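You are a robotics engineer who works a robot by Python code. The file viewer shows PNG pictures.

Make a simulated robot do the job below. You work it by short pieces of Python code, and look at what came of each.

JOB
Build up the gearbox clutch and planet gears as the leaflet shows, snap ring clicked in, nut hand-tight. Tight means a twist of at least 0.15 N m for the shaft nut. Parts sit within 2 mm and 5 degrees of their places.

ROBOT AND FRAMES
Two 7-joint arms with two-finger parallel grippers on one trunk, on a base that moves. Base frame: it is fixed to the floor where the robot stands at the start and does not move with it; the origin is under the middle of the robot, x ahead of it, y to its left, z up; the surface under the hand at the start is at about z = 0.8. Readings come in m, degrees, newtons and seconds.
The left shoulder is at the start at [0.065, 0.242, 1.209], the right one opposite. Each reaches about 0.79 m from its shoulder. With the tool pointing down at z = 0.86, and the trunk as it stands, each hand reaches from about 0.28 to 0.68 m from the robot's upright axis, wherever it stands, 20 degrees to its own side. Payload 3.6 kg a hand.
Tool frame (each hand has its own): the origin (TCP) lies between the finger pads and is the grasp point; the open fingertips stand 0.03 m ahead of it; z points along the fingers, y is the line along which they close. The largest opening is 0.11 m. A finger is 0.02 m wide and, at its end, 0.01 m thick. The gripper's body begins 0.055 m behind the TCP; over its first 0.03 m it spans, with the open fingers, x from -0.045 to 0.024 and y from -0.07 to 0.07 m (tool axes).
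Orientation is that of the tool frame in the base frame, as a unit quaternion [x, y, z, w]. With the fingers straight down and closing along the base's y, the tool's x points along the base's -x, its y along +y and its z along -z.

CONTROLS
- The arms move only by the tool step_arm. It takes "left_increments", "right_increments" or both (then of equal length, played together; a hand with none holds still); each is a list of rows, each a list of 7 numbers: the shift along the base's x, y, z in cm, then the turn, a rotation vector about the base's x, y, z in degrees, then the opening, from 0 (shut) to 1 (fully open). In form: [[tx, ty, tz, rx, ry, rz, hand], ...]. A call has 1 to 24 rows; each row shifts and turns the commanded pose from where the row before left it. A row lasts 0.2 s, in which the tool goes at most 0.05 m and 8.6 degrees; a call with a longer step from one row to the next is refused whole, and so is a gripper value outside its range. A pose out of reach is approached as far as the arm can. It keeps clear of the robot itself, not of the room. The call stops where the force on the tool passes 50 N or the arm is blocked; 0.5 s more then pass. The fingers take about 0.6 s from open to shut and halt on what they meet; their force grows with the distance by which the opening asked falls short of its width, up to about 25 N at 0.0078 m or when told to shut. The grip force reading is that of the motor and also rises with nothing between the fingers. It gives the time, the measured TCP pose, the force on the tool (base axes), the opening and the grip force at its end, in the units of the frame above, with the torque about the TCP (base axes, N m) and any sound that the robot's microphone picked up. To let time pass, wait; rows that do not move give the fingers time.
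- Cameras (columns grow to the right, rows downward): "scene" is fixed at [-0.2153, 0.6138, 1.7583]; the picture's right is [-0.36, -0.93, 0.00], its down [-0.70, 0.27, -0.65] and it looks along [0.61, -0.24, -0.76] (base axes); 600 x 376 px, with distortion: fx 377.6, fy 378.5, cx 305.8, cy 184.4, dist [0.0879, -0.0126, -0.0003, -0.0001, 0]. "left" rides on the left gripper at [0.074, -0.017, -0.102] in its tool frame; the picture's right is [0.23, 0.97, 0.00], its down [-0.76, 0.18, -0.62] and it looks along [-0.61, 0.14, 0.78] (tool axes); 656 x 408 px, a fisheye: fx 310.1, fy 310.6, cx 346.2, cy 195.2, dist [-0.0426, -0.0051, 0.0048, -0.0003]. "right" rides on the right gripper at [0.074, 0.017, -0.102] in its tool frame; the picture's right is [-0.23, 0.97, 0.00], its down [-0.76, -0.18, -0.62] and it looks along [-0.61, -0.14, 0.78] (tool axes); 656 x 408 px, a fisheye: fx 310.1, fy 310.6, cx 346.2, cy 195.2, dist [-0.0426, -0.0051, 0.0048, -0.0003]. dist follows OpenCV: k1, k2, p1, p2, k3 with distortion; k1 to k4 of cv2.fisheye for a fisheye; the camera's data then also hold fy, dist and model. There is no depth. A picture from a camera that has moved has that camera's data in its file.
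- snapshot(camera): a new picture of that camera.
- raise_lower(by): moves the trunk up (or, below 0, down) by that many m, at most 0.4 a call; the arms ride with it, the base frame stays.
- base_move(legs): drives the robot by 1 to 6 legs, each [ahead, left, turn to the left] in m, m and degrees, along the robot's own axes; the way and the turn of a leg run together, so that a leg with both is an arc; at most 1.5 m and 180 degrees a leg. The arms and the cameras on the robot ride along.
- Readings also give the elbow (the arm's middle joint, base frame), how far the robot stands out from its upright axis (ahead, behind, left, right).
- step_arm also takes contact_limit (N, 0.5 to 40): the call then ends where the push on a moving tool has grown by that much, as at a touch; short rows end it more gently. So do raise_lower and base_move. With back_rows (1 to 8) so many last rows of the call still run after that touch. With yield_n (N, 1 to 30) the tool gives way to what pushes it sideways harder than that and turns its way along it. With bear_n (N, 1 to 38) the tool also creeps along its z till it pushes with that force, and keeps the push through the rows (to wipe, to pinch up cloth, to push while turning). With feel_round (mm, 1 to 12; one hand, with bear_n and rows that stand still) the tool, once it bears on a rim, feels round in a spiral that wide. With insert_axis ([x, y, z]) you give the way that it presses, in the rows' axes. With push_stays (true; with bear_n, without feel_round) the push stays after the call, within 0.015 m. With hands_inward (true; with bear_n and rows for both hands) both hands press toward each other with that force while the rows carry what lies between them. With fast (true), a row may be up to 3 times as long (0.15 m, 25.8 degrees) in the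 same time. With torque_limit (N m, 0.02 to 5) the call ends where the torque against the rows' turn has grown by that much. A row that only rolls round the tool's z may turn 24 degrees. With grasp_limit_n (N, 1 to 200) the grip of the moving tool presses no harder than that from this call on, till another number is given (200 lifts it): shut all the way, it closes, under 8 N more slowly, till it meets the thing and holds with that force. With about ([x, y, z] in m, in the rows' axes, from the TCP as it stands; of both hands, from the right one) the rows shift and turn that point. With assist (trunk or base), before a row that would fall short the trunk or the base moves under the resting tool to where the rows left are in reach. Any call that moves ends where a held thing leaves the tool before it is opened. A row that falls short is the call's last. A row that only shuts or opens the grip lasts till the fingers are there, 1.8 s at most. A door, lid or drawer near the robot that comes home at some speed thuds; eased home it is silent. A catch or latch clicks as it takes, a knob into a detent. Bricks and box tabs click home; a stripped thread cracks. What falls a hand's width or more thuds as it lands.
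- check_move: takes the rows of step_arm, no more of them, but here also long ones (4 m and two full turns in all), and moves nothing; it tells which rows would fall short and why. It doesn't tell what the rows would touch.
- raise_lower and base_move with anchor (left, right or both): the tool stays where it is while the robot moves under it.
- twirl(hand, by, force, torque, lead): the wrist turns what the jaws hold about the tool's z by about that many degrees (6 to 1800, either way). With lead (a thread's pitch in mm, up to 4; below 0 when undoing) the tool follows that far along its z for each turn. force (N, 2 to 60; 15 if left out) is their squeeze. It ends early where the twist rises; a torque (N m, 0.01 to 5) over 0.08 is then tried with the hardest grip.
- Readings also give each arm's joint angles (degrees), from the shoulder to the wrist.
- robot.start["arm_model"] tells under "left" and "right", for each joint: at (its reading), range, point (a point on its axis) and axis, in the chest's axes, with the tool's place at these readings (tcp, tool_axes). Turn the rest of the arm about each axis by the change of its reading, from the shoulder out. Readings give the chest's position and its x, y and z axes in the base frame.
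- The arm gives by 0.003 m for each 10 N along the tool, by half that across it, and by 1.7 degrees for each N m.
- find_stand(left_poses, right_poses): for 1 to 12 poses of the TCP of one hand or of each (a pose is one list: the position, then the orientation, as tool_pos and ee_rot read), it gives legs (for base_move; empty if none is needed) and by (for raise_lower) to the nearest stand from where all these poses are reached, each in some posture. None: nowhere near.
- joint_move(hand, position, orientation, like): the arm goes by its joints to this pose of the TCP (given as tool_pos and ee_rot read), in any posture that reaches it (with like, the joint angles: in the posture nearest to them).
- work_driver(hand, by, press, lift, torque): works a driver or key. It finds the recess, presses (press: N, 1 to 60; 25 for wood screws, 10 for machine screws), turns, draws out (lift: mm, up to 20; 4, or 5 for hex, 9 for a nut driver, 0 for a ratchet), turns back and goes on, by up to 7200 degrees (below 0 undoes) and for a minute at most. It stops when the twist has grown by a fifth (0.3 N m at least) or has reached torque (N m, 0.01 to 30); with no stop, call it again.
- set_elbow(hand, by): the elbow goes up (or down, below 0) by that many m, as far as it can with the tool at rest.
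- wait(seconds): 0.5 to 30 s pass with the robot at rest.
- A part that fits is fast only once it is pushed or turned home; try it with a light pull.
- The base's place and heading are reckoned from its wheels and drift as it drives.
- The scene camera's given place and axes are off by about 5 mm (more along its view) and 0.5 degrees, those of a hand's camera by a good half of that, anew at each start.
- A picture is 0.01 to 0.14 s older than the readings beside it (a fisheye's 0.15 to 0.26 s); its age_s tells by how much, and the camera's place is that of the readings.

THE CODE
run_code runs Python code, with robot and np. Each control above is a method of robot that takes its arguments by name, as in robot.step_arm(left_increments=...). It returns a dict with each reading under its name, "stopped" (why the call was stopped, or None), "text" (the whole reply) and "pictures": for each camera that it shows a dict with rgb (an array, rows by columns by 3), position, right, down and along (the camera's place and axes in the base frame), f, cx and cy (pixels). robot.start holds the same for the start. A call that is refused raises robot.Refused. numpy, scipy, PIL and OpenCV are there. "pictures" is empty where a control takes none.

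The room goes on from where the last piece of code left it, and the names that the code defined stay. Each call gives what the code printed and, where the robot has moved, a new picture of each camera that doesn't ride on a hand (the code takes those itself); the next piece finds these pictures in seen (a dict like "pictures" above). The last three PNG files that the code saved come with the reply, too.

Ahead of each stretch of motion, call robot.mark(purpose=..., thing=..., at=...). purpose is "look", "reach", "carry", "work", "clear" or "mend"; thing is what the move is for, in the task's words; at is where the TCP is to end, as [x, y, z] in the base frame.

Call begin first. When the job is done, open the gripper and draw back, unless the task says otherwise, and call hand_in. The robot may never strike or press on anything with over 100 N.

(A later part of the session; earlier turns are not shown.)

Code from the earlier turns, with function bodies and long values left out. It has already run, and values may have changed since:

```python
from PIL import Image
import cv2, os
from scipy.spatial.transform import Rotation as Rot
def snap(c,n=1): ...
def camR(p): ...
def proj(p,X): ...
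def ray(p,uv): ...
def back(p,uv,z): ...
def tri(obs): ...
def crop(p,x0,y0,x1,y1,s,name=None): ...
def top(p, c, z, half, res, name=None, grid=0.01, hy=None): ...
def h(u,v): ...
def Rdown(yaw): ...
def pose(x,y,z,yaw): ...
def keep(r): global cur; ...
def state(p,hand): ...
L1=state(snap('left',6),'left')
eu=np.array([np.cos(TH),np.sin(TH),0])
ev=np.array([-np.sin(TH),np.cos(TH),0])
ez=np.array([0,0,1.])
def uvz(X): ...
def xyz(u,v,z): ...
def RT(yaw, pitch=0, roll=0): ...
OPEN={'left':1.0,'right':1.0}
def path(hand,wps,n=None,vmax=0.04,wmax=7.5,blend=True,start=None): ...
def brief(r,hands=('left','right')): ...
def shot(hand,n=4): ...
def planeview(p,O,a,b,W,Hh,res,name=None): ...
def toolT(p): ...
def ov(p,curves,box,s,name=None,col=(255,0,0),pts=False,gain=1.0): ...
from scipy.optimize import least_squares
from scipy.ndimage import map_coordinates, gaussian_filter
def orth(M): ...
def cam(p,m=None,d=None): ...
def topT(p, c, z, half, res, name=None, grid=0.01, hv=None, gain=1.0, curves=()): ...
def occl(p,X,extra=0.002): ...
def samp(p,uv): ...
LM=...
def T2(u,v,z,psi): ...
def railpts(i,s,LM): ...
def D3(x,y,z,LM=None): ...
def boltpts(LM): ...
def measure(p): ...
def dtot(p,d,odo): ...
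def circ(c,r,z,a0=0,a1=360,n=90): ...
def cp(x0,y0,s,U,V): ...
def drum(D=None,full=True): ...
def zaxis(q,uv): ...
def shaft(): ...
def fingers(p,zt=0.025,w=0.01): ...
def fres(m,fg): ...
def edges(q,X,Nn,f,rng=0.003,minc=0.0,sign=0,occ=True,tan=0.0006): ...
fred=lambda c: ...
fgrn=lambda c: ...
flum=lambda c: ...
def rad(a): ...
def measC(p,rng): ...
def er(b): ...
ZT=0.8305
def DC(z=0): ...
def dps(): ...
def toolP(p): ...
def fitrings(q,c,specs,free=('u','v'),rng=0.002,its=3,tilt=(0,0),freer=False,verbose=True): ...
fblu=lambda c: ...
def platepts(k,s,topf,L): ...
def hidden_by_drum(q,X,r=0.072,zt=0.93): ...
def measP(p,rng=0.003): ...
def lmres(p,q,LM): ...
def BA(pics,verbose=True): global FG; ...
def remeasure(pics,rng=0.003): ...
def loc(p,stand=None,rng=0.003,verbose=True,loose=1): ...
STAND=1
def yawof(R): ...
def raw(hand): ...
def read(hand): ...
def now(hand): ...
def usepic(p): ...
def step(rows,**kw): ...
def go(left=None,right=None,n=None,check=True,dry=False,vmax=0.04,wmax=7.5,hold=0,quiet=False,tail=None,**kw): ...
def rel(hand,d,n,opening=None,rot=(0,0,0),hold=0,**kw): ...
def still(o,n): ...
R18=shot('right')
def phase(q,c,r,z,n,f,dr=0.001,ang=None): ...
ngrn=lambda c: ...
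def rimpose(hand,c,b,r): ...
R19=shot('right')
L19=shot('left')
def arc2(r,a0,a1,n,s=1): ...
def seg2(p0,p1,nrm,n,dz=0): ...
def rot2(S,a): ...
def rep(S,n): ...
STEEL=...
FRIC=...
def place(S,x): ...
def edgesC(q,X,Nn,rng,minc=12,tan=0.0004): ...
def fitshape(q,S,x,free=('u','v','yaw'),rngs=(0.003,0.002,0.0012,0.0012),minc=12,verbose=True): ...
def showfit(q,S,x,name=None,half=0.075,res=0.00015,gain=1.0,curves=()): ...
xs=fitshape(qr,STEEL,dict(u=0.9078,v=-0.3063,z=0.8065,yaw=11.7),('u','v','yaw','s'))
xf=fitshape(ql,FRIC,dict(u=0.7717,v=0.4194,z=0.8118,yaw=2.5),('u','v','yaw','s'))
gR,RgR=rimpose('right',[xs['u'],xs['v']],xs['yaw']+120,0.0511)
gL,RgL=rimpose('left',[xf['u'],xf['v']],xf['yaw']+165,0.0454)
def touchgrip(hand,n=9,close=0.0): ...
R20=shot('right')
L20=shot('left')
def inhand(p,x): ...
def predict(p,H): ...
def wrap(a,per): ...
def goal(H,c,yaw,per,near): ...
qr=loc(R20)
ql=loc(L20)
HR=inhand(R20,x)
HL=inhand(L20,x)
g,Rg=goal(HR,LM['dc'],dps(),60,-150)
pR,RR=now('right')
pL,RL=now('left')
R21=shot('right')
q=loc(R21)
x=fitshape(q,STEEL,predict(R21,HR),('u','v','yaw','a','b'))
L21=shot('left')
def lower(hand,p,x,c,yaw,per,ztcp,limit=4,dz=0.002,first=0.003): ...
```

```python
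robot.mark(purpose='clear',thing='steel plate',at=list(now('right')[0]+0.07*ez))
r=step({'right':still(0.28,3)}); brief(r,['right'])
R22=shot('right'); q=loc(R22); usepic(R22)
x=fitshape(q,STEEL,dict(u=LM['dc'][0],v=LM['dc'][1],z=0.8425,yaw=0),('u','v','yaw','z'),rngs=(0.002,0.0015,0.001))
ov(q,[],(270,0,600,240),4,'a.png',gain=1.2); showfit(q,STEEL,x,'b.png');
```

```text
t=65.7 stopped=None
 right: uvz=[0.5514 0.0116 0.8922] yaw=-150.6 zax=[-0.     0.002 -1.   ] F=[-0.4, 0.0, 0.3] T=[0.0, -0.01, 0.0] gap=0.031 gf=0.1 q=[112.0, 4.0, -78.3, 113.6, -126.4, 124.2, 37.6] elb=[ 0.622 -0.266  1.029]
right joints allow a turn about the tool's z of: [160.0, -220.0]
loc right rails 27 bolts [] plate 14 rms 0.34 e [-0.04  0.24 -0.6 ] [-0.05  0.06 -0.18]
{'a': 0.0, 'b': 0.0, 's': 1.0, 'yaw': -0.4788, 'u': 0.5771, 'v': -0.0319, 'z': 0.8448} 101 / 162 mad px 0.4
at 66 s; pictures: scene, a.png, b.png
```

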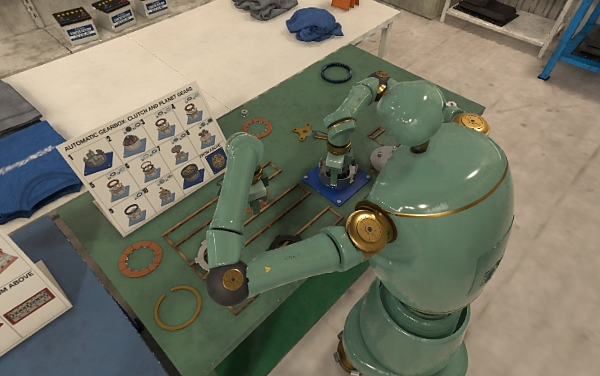

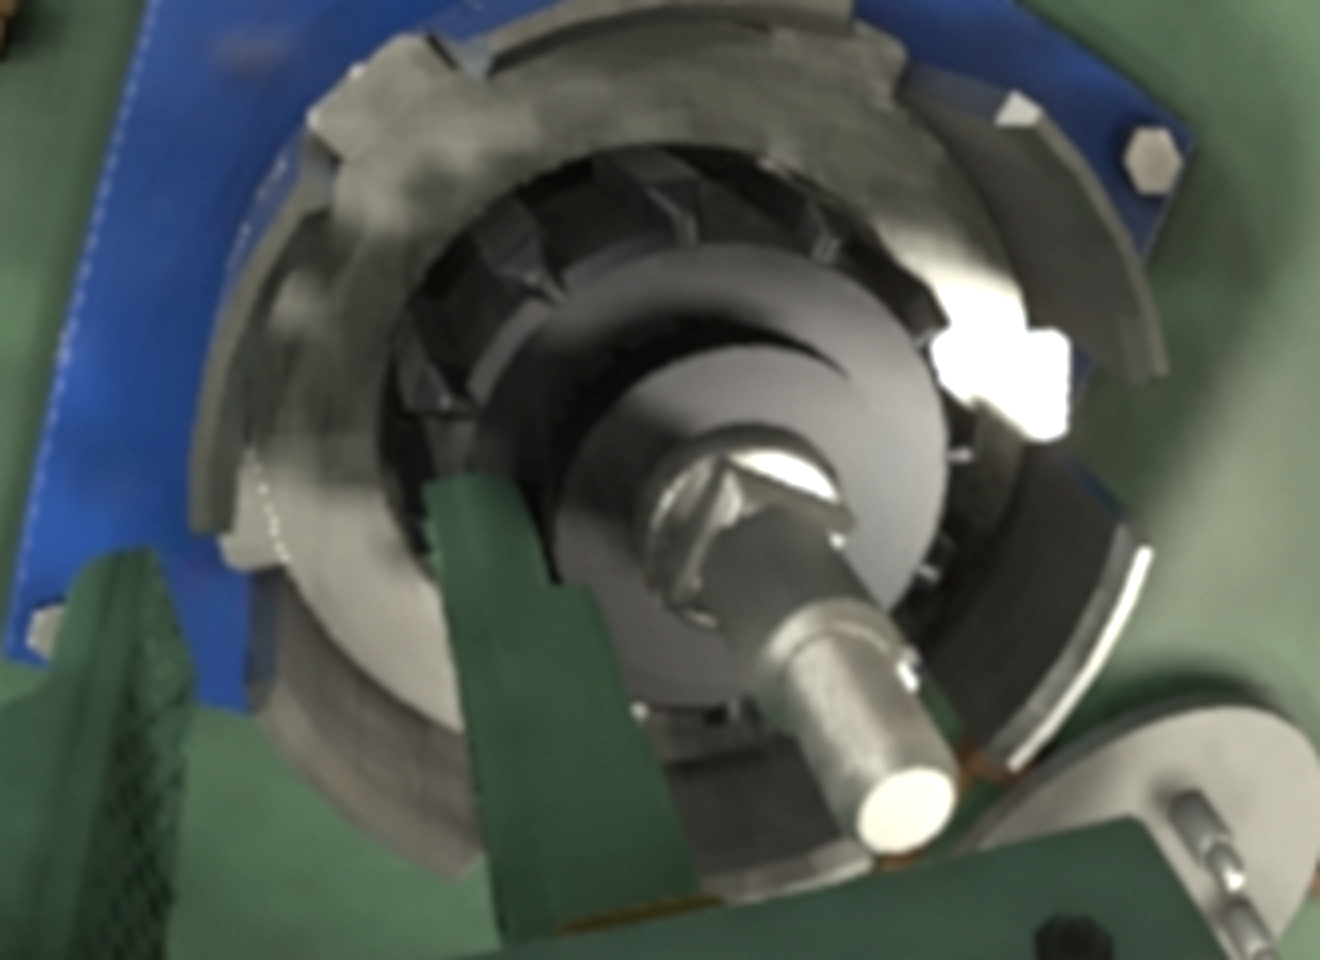

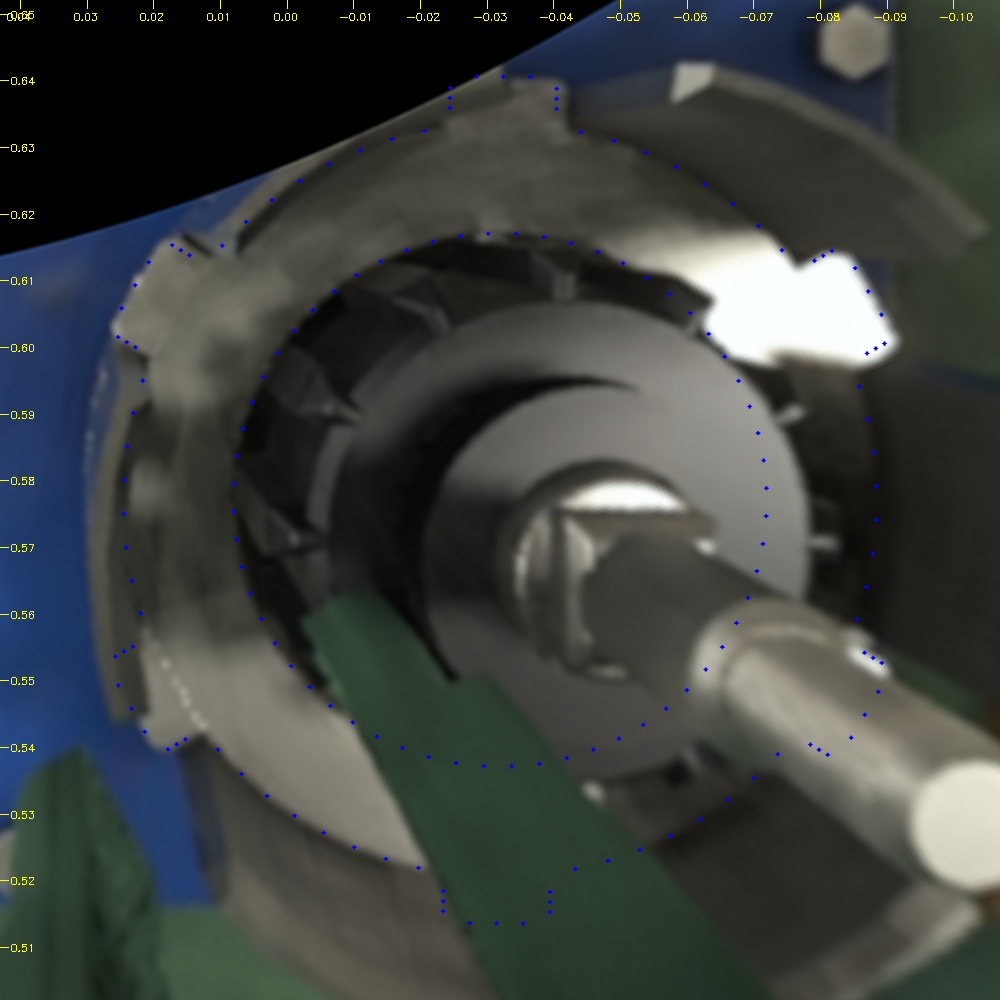

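```python
print('hub',phase(q,LM['dc'],0.035,0.8620,12,flum,0.0005),phase(cam(R21),LM['dc'],0.035,0.8620,12,flum,0.0005),phase(cam(R18),LM['dc'],0.035,0.8620,12,flum,0.0005))
xx=fitshape(loc(L21),FRIC,predict(L21,HL),('u','v','yaw')); HL=inhand(L21,xx); usepic(L21); print(HL)
HUBY=-0.3
g,Rg=goal(HL,LM['dc'],HUBY+15,30,-120); print(yawof(Rg))
ST3=[0.805,-0.492]; gR,RgR=rimpose('right',ST3,160,0.0511); pR,RR=now('right')
robot.mark(purpose='carry',thing='friction disc (left hand); right hand goes to the next steel plate',at=list(g+0.90*ez))
r=go(right=[(pR+0.075*ez,RR,0.28),(xyz(0.60,-0.12,0.968),RT(-142),0.33),(gR+xyz(-0.025,0.05,0.905),RgR,0.4),(gR+0.865*ez,RgR,0.4)],left=[(g+0.968*ez,Rg)],tail={'left':still(0,1)+[[0,0,-1.45,0,0,0,0]]*4},hold=2)
L23=shot('left'); q=loc(L23); x=fitshape(q,FRIC,predict(L23,HL),('u','v','yaw','a','b')); print(predict(L23,HL),LM['dc'])
print('hub',phase(q,LM['dc'],0.035,0.8620,12,flum,0.0005))
ov(q,drum(full=False)+shaft(),(270,0,600,260),4,'a.png',gain=1.2);
R23=shot('right'); crop(R23,0,0,656,408,2,'b.png');
```

```text
hub (np.float64(-6.843296535327106), np.float64(0.3164991061651315)) (np.float64(-7.573011561758279), np.float64(0.30911118338725535)) (np.float64(14.900892746670634), np.float64(0.37282417156891573))
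loc left rails 38 bolts [] plate 0 rms 0.2 e [-0.21 -0.18 -0.13] [-0.05  0.12 -0.08]
{'a': 0.0, 'b': 0.0, 's': 1.0, 'yaw': -6.7835, 'u': 0.6414, 'v': 0.2826, 'z': 0.9379} 106 / 156 mad px 0.34
{'c': array([-0.00177079,  0.04592829,  0.02647628]), 'dy': np.float64(103.24520688496129)}
-118.54520688496127
t=70.7 stopped=None
 left: uvz=[ 0.5357 -0.0095  0.9099] yaw=-118.5 zax=[-0.001 -0.003 -1.   ] F=[-0.3, 0.3, -0.2] T=[0.01, 0.01, 0.0] gap=0.0224 gf=24.9 q=[125.9, 16.3, -85.2, 125.1, 142.1, -107.3, 25.1] elb=[0.603 0.274 1.099]
 right: uvz=[ 0.7552 -0.4752  0.8655] yaw=-110.0 zax=[ 0.004  0.002 -1.   ] F=[-0.1, -0.5, -0.5] T=[0.0, 0.01, 0.02] gap=0.0442 gf=0.0 q=[122.2, 63.4, -99.7, 82.0, -121.4, 112.3, -88.6] elb=[ 0.471 -0.537  1.041]
left joints allow a turn about the tool's z of: [230.0, -190.0]
right joints allow a turn about the tool's z of: [280.0, -80.0]
loc left rails 0 bolts [3] plate 14 rms 0.38 e [0.48 0.61 0.23] [ 0.03 -0.07 -0.05]
{'a': 0.0082, 'b': 0.0025, 's': 1.0, 'yaw': -15.1362, 'u': 0.5755, 'v': -0.0324, 'z': 0.8837} 105 / 156 mad px 0.25
{'u': np.float64(0.5757013069653613), 'v': np.float64(-0.0324361835687354), 'z': np.float64(0.8836970255720955), 'yaw': np.float64(-15.343119979814304)} [ 0.57685681 -0.03272296]
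hub (np.float64(-9.783320532108974), np.float64(0.587849224363899))
at 71 s; pictures: scene, a.png, b.png
```

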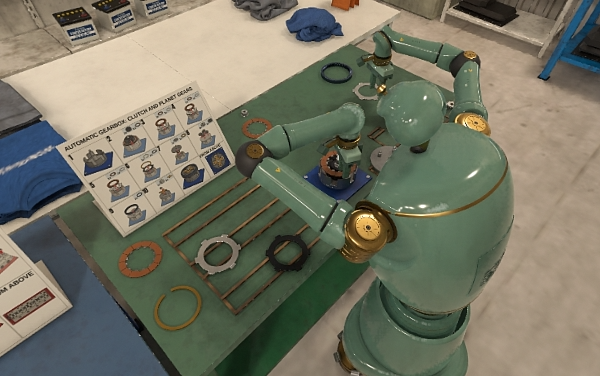

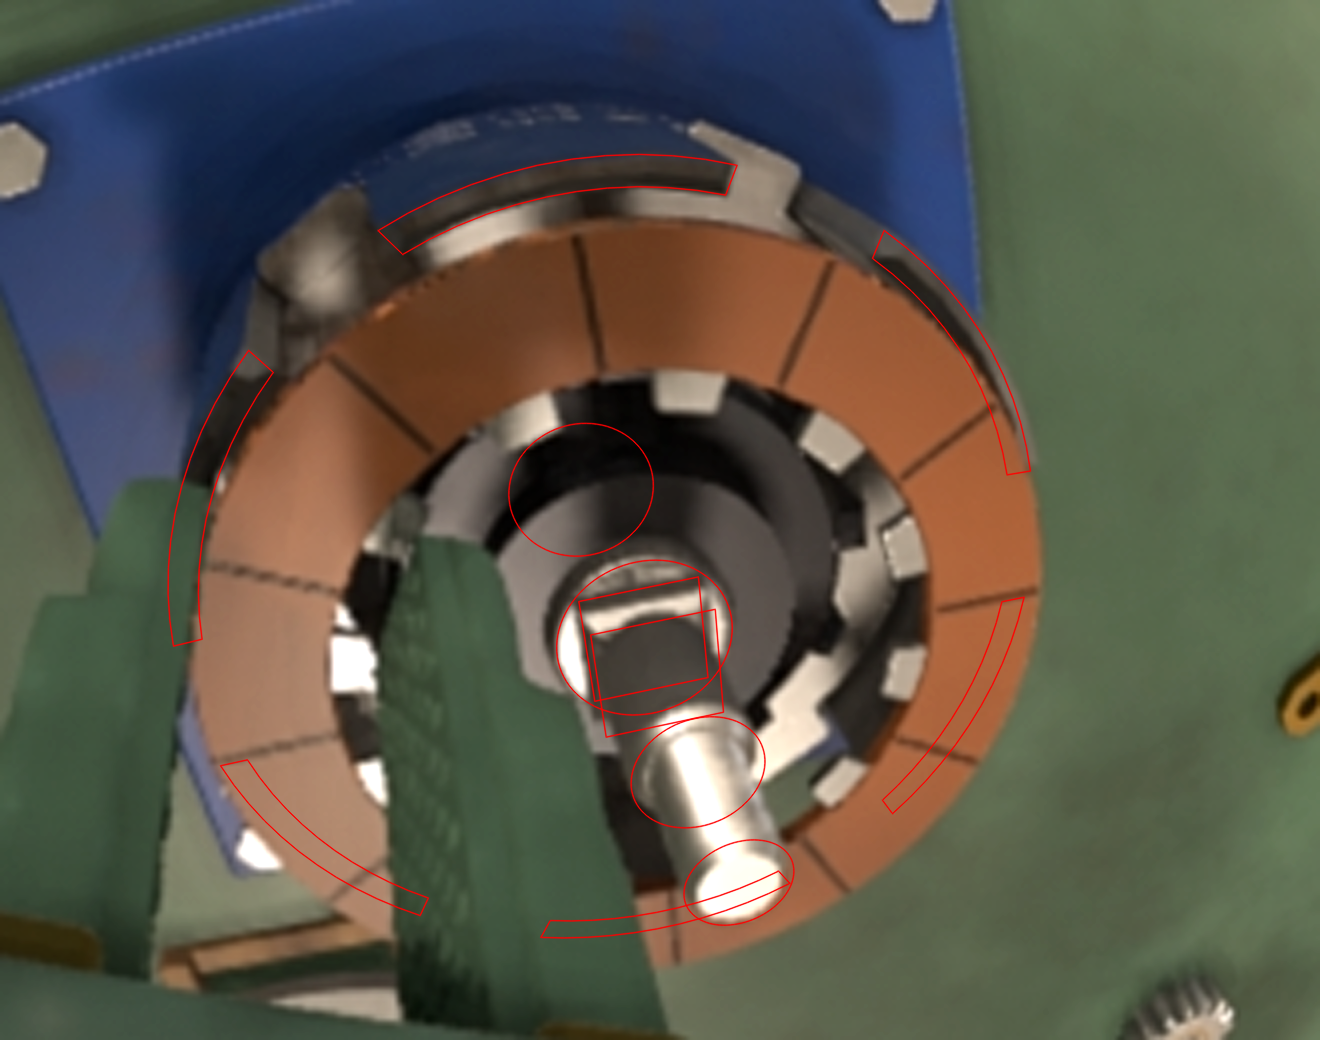

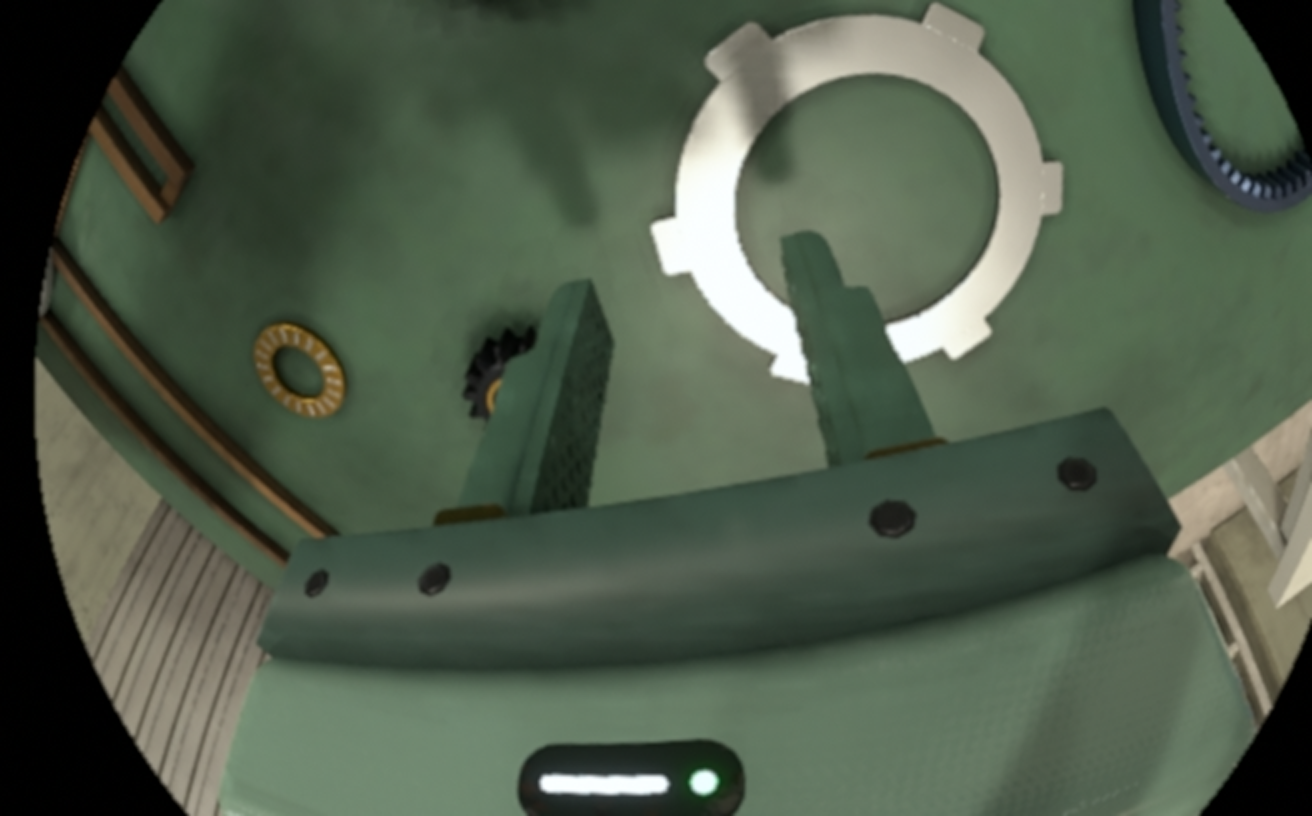

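```python
FRIC[:,:2]*=0.989
x=fitshape(q,FRIC,x,('u','v','yaw','z')); HL=inhand(L23,x); print(HL)
def splines(y,z=0.8605): return [np.array([DC(z)+r_*er(y+30*k) for r_ in (0.032,0.038)]) for k in range(12)]
a=[topT(cam(p),LM['dc'],0.8605,0.05,0.00015,gain=2.5,curves=splines(-0.3)) for p in (R22,L23)]
Image.fromarray(np.hstack(a)).save('a.png')
showfit(q,FRIC,x,'b.png');
```

```text
{'a': 0.0082, 'b': 0.0025, 's': 1.0, 'yaw': -15.1861, 'u': 0.5752, 'v': -0.0312, 'z': 0.8853} 105 / 156 mad px 0.27
{'c': array([-0.00091628,  0.04488995,  0.0248251 ]), 'dy': np.float64(103.4022316702607)}
at 71 s; pictures: a.png, b.png
```

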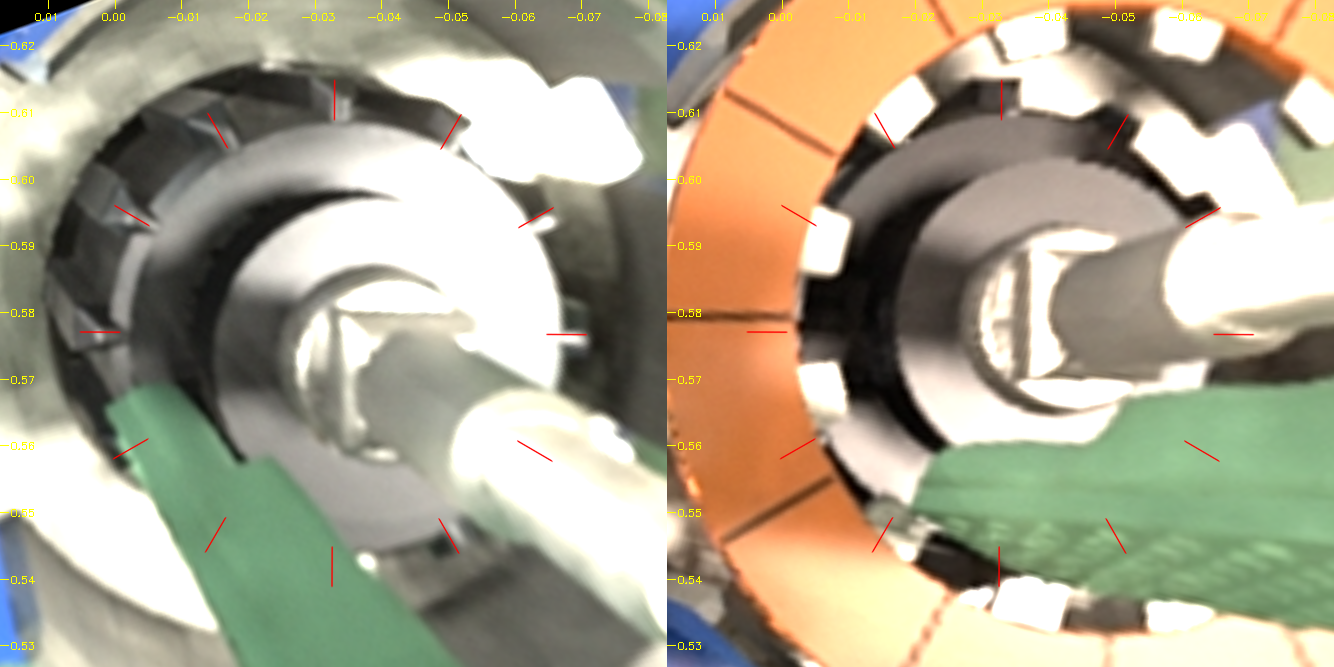

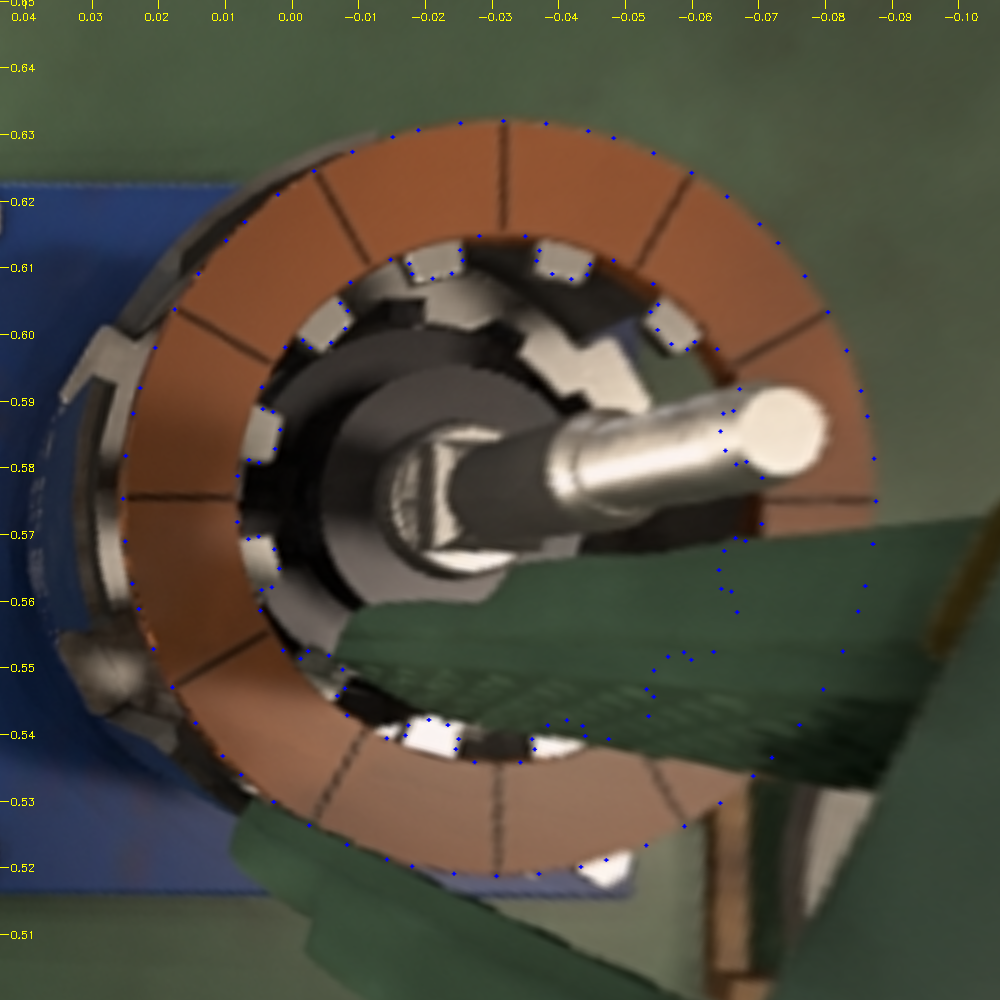

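```python
r=lower('left',L23,x,LM['dc'],HUBY+15,30,0.9003,dz=0.003)
assert not r['stopped']
r=step({'left':still(0,1)+still(0.255,3)}); brief(r,['left'])
L24=shot('left'); q=loc(L24); usepic(L24)
x=fitshape(q,FRIC,dict(u=LM['dc'][0],v=LM['dc'][1],z=0.8475,yaw=-15),('u','v','yaw','z'),rngs=(0.002,0.0015,0.001))
ov(q,[],(270,0,600,260),4,'a.png',gain=1.2); showfit(q,FRIC,x,'b.png');
```

```text
corr [ 1.7  -1.46  0.  ] -0.11
t=71.8 stopped=None
 left: uvz=[ 0.5381 -0.011   0.8994] yaw=-118.5 zax=[-0.001 -0.003 -1.   ] F=[-0.2, 0.3, -0.4] T=[0.0, 0.06, 0.0] gap=0.0224 gf=25.0 q=[124.5, 16.1, -86.1, 125.3, 140.1, -106.9, 25.0] elb=[0.605 0.271 1.093]
left joints allow a turn about the tool's z of: [230.0, -190.0]
t=72.7 stopped=None
 left: uvz=[ 0.5384 -0.0111  0.9008] yaw=-118.4 zax=[ 0.003 -0.001 -1.   ] F=[-0.8, 2.6, 2.2] T=[0.07, -0.05, 0.06] gap=0.0274 gf=0.1 q=[124.7, 16.1, -86.1, 125.2, 140.2, -107.0, 25.1] elb=[0.606 0.27  1.093]
left joints allow a turn about the tool's z of: [230.0, -190.0]
loc left rails 0 bolts [3] plate 14 rms 0.42 e [-0.31  1.14  0.14] [ 0.06  0.04 -0.05]
{'a': 0.0, 'b': 0.0, 's': 1.0, 'yaw': -15.4113, 'u': 0.577, 'v': -0.0323, 'z': 0.8463} 84 / 156 mad px 0.37
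at 73 s; pictures: scene, a.png, b.png
```

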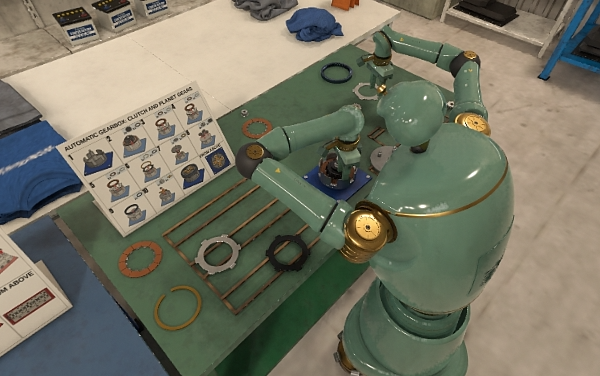

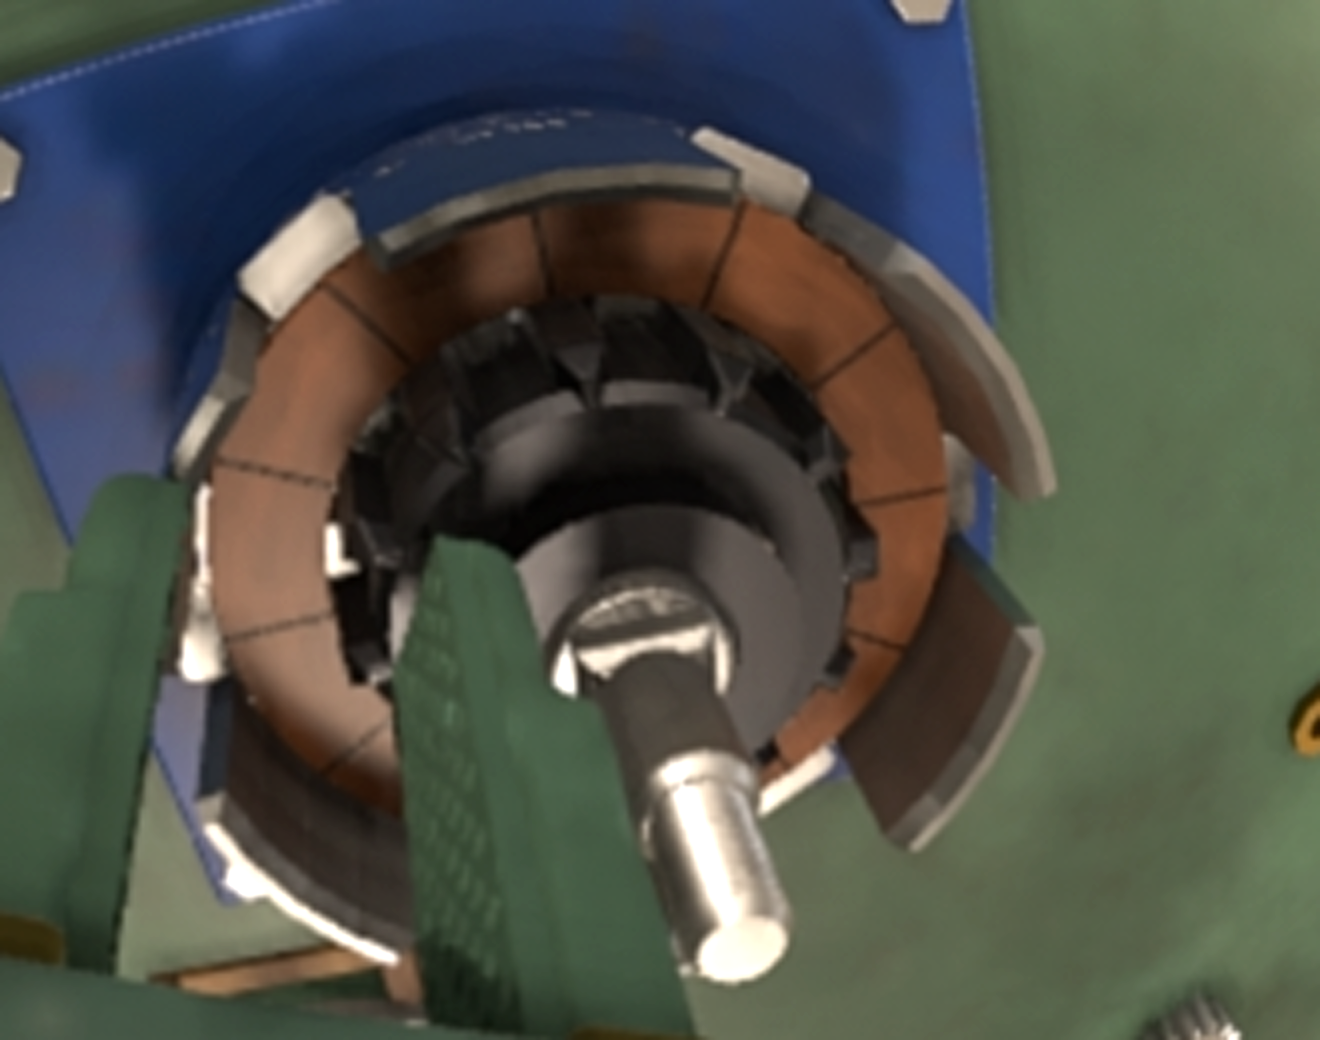

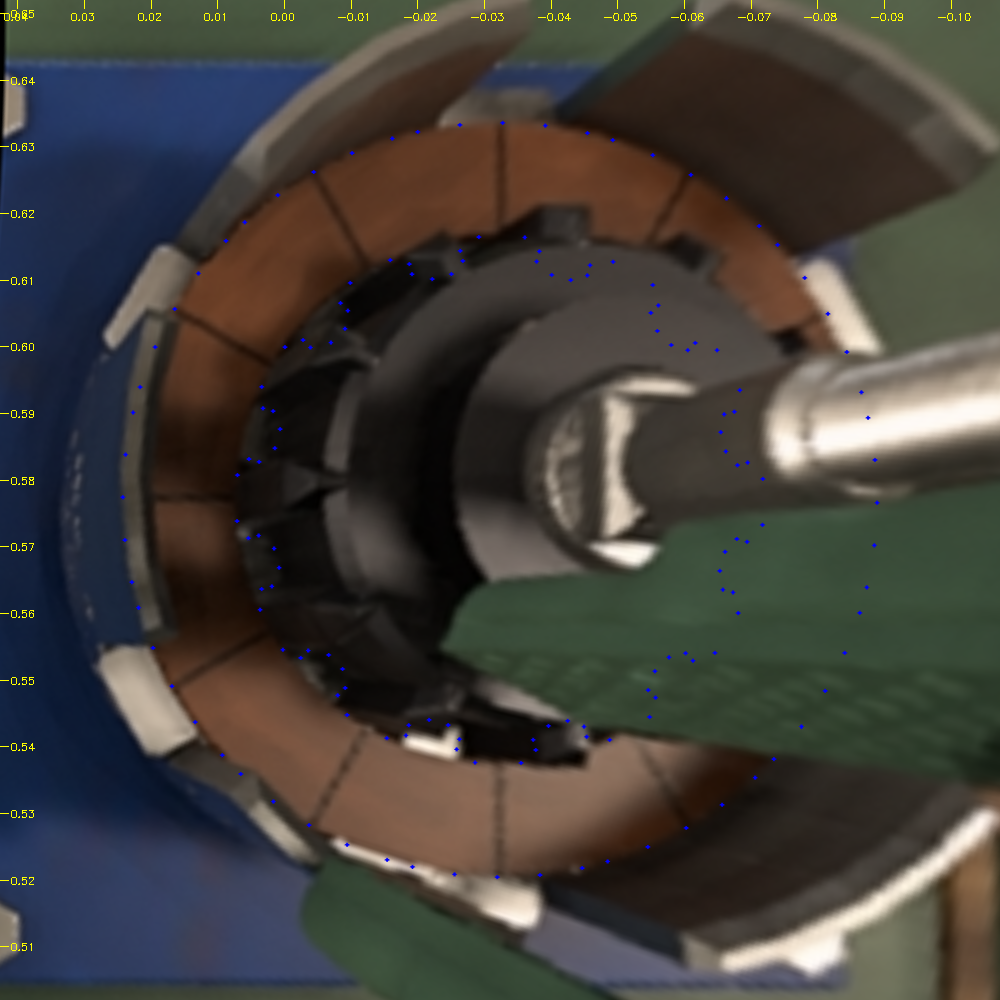

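```python
qr=loc(R23); xs=fitshape(qr,STEEL,dict(u=0.805,v=-0.492,z=0.8075,yaw=-20),('u','v','yaw'),rngs=(0.006,0.004,0.002,0.0012,0.0012))
xf=fitshape(cam(L1),FRIC,dict(u=0.7778,v=0.5773,z=0.8065,yaw=phase(cam(L1),[0.7778,0.5773],0.037,0.806,12,flum)[0]),('u','v','yaw'),minc=5)
showfit(qr,STEEL,xs,'a.png');showfit(cam(L1),FRIC,xf,'b.png');
print(uvz(toolP(R23)[0]),uvz(now('right')[0]))
```

```text
loc right rails 0 bolts [] plate 0 rms None e [0. 0. 0.] [0. 0. 0.]
{'a': 0.0, 'b': 0.0, 's': 1.0, 'yaw': -20.9038, 'u': 0.8045, 'v': -0.4947, 'z': 0.8075} 134 / 162 mad px 0.61
{'a': 0.0, 'b': 0.0, 's': 1.0, 'yaw': 12.3503, 'u': 0.7779, 'v': 0.5773, 'z': 0.8065} 119 / 156 mad px 0.11
[ 0.75524218 -0.47524276  0.8655    ] [ 0.7566338  -0.47466677  0.8651    ]
at 73 s; pictures: a.png, b.png
```

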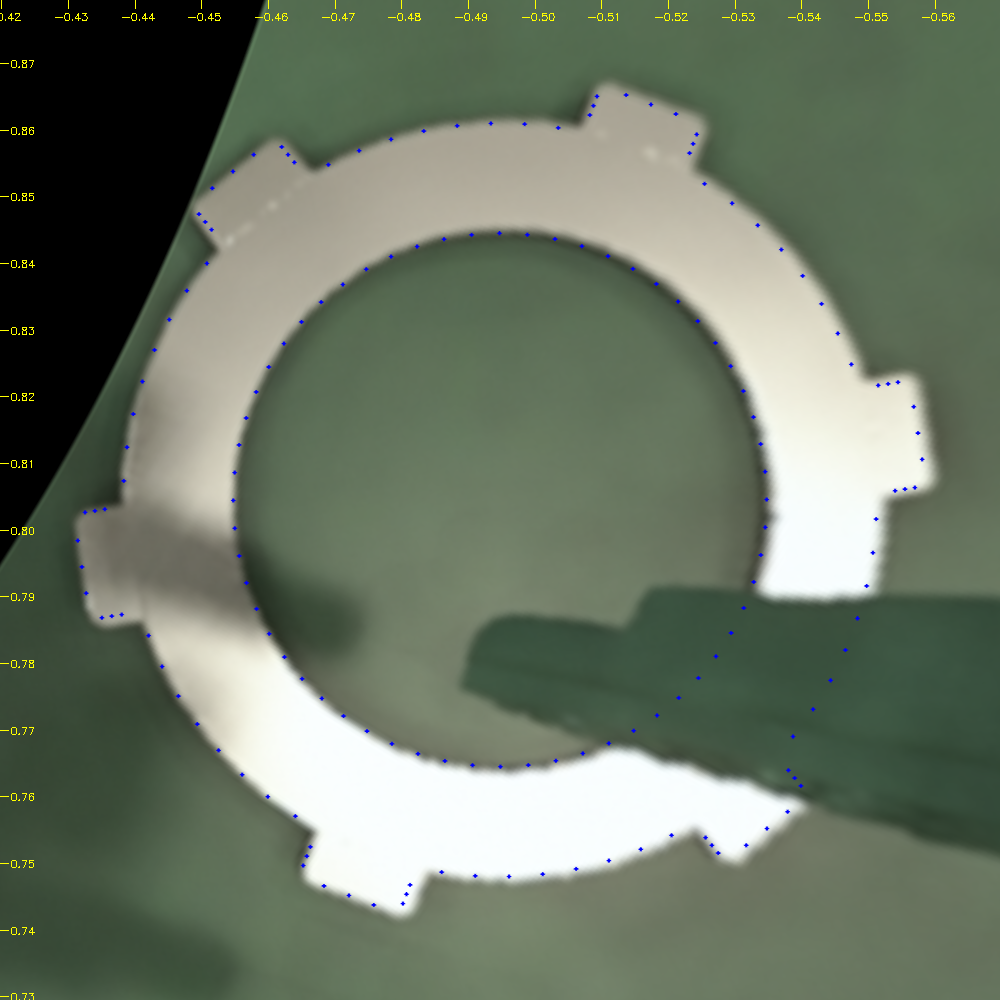

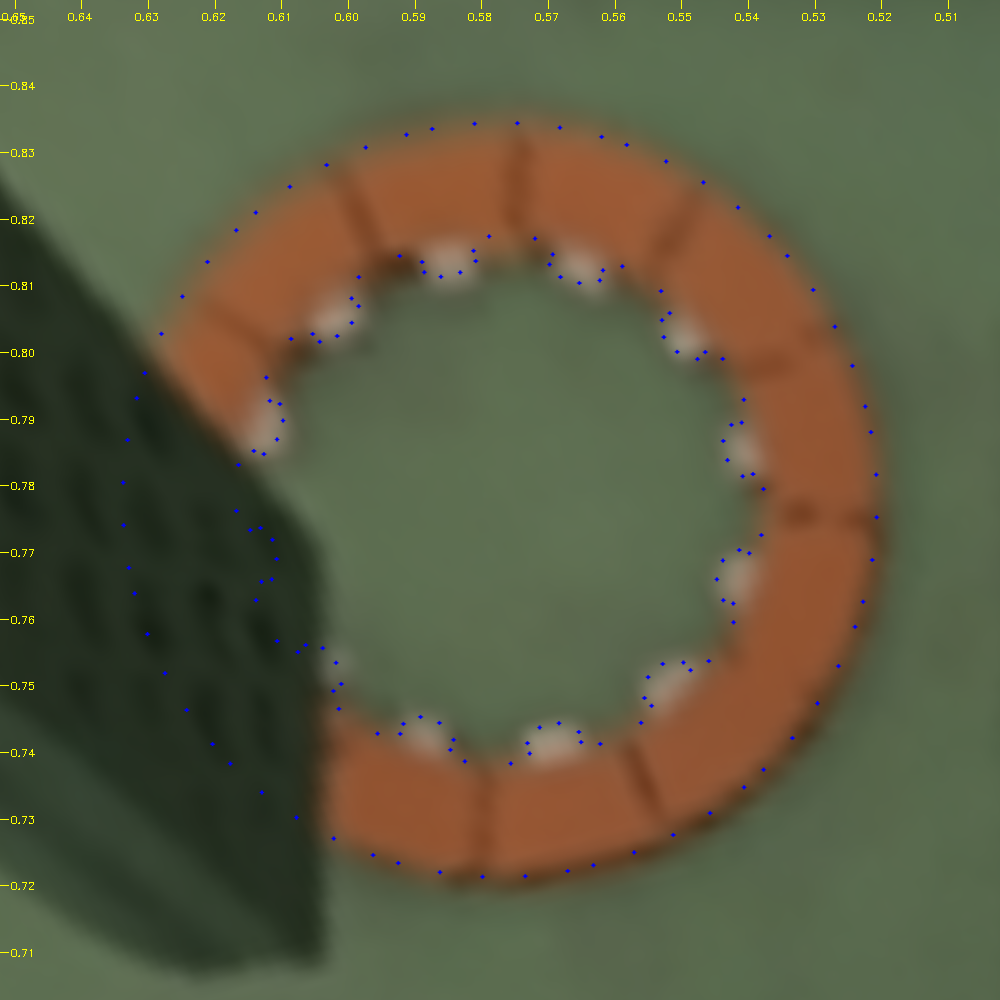

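```python
def shot(hand,n=4):
    p=state(snap(hand,n),hand); p['raw']=(p['tcp'],p['quat'],STAND); t,R=now(hand); p['tcp']=t; p['quat']=R.as_quat(); p['stand']=1; return p
_loc=loc
def loc(p,**k): return _loc(p,stand=1,**k)
t,R=now('right'); R23['tcp']=t; R23['quat']=R.as_quat(); qr=loc(R23)
xs=fitshape(qr,STEEL,xs,('u','v','yaw'))
gR,RgR=rimpose('right',[xs['u'],xs['v']],xs['yaw']+180,0.0511); gL,RgL=rimpose('left',[xf['u'],xf['v']],xf['yaw']+195,0.0449)
pL,RL=now('left'); out=er(150)*0.001
robot.mark(purpose='reach',thing='steel plate (right hand), friction disc (left hand)',at=list(gR+ZT*ez))
r=go(right=[(gR+0.848*ez,RgR,0.36),(gR+0.834*ez,RgR,0.36)],left=[(pL+out+0.01*ez,RL,0.255),(pL+out*8+0.05*ez,RL,0.255),(xyz(0.58,0.15,0.955),RT(-108),0.3),(gL+xyz(-0.02,-0.05,0.90),RgL,0.33),(gL+0.858*ez,RgL,0.33)],hold=1)
zr=touchgrip('right')
R25=shot('right');L25=shot('left'); qr=loc(R25); ql=loc(L25); usepic(R25); usepic(L25)
x=fitshape(qr,STEEL,dict(xs,s=1.),('u','v','yaw','z')); HR=inhand(R25,x); print(HR)
xf=fitshape(ql,FRIC,xf,('u','v','yaw','z'))
crop(R25,0,0,656,408,2,'a.png');showfit(ql,FRIC,xf,'b.png');
```

```text
loc right rails 12 bolts [] plate 0 rms 0.21 e [ 0.3  -0.01 -0.5 ] [-0.11 -0.19 -0.06]
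{'a': 0.0, 'b': 0.0, 's': 1.0, 'yaw': -21.1632, 'u': 0.8062, 'v': -0.4942, 'z': 0.8075} 133 / 162 mad px 0.35
t=76.8 stopped=None
 left: uvz=[0.7375 0.5553 0.8574] yaw=-62.9 zax=[ 0.003 -0.008 -1.   ] F=[0.1, -0.6, 0.1] T=[0.0, 0.05, 0.0] gap=0.036 gf=0.0 q=[110.9, 67.4, -83.2, 59.7, 127.5, -119.4, -30.0] elb=[0.458 0.491 1.016]
 right: uvz=[ 0.7596 -0.476   0.8338] yaw=-111.0 zax=[-0.004  0.005 -1.   ] F=[0.0, 0.2, 0.4] T=[-0.02, 0.01, 0.03] gap=0.0399 gf=0.0 q=[118.0, 63.2, -99.0, 81.2, -120.4, 108.0, -85.9] elb=[ 0.475 -0.537  1.029]
left joints allow a turn about the tool's z of: [150.0, -210.0]
right joints allow a turn about the tool's z of: [280.0, -90.0]
t=78.7 stopped=stopped in row 7 (right hand): the force on the tool changed by as much as was asked; the commanded pose now lies on the row's line, as far along as the tool got
 right: uvz=[ 0.7592 -0.4752  0.8302] yaw=-111.0 zax=[-0.004  0.005 -1.   ] F=[0.2, 0.1, 0.4] T=[0.01, -0.04, -0.01] gap=0.04 gf=0.0 q=[117.4, 63.2, -98.8, 81.4, -120.3, 107.3, -85.4] elb=[ 0.475 -0.535  1.025]
right joints allow a turn about the tool's z of: [280.0, -90.0]
stopped in row 7 (right hand): the force on the tool changed by as much as was asked; the commanded pose now lies on the row's line, as far along as the tool got
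t=80.0 stopped=None
 right: uvz=[ 0.7582 -0.477   0.8306] yaw=-111.0 zax=[-0.004  0.005 -1.   ] F=[0.5, -0.4, 0.3] T=[-0.05, -0.04, -0.04] gap=0.0241 gf=25.4 q=[117.5, 63.3, -98.8, 81.3, -120.3, 107.4, -85.5] elb=[ 0.475 -0.535  1.025]
right joints allow a turn about the tool's z of: [280.0, -90.0]
loc right rails 0 bolts [] plate 0 rms None e [0. 0. 0.] [0. 0. 0.]
loc left rails 4 bolts [] plate 0 rms 0.29 e [-0.02 -0.43  0.32] [-0.05  0.06  0.09]
{'a': 0.0, 'b': 0.0, 's': 1.0, 'yaw': -20.9609, 'u': 0.8065, 'v': -0.4937, 'z': 0.8067} 113 / 162 mad px 0.25
{'c': array([8.11447029e-05, 5.09496175e-02, 2.34532207e-02]), 'dy': np.float64(90.04238793396131)}
{'a': 0.0, 'b': 0.0, 's': 1.0, 'yaw': 12.2044, 'u': 0.7783, 'v': 0.5777, 'z': 0.8056} 125 / 156 mad px 0.22
at 80 s; pictures: scene, a.png, b.png
```

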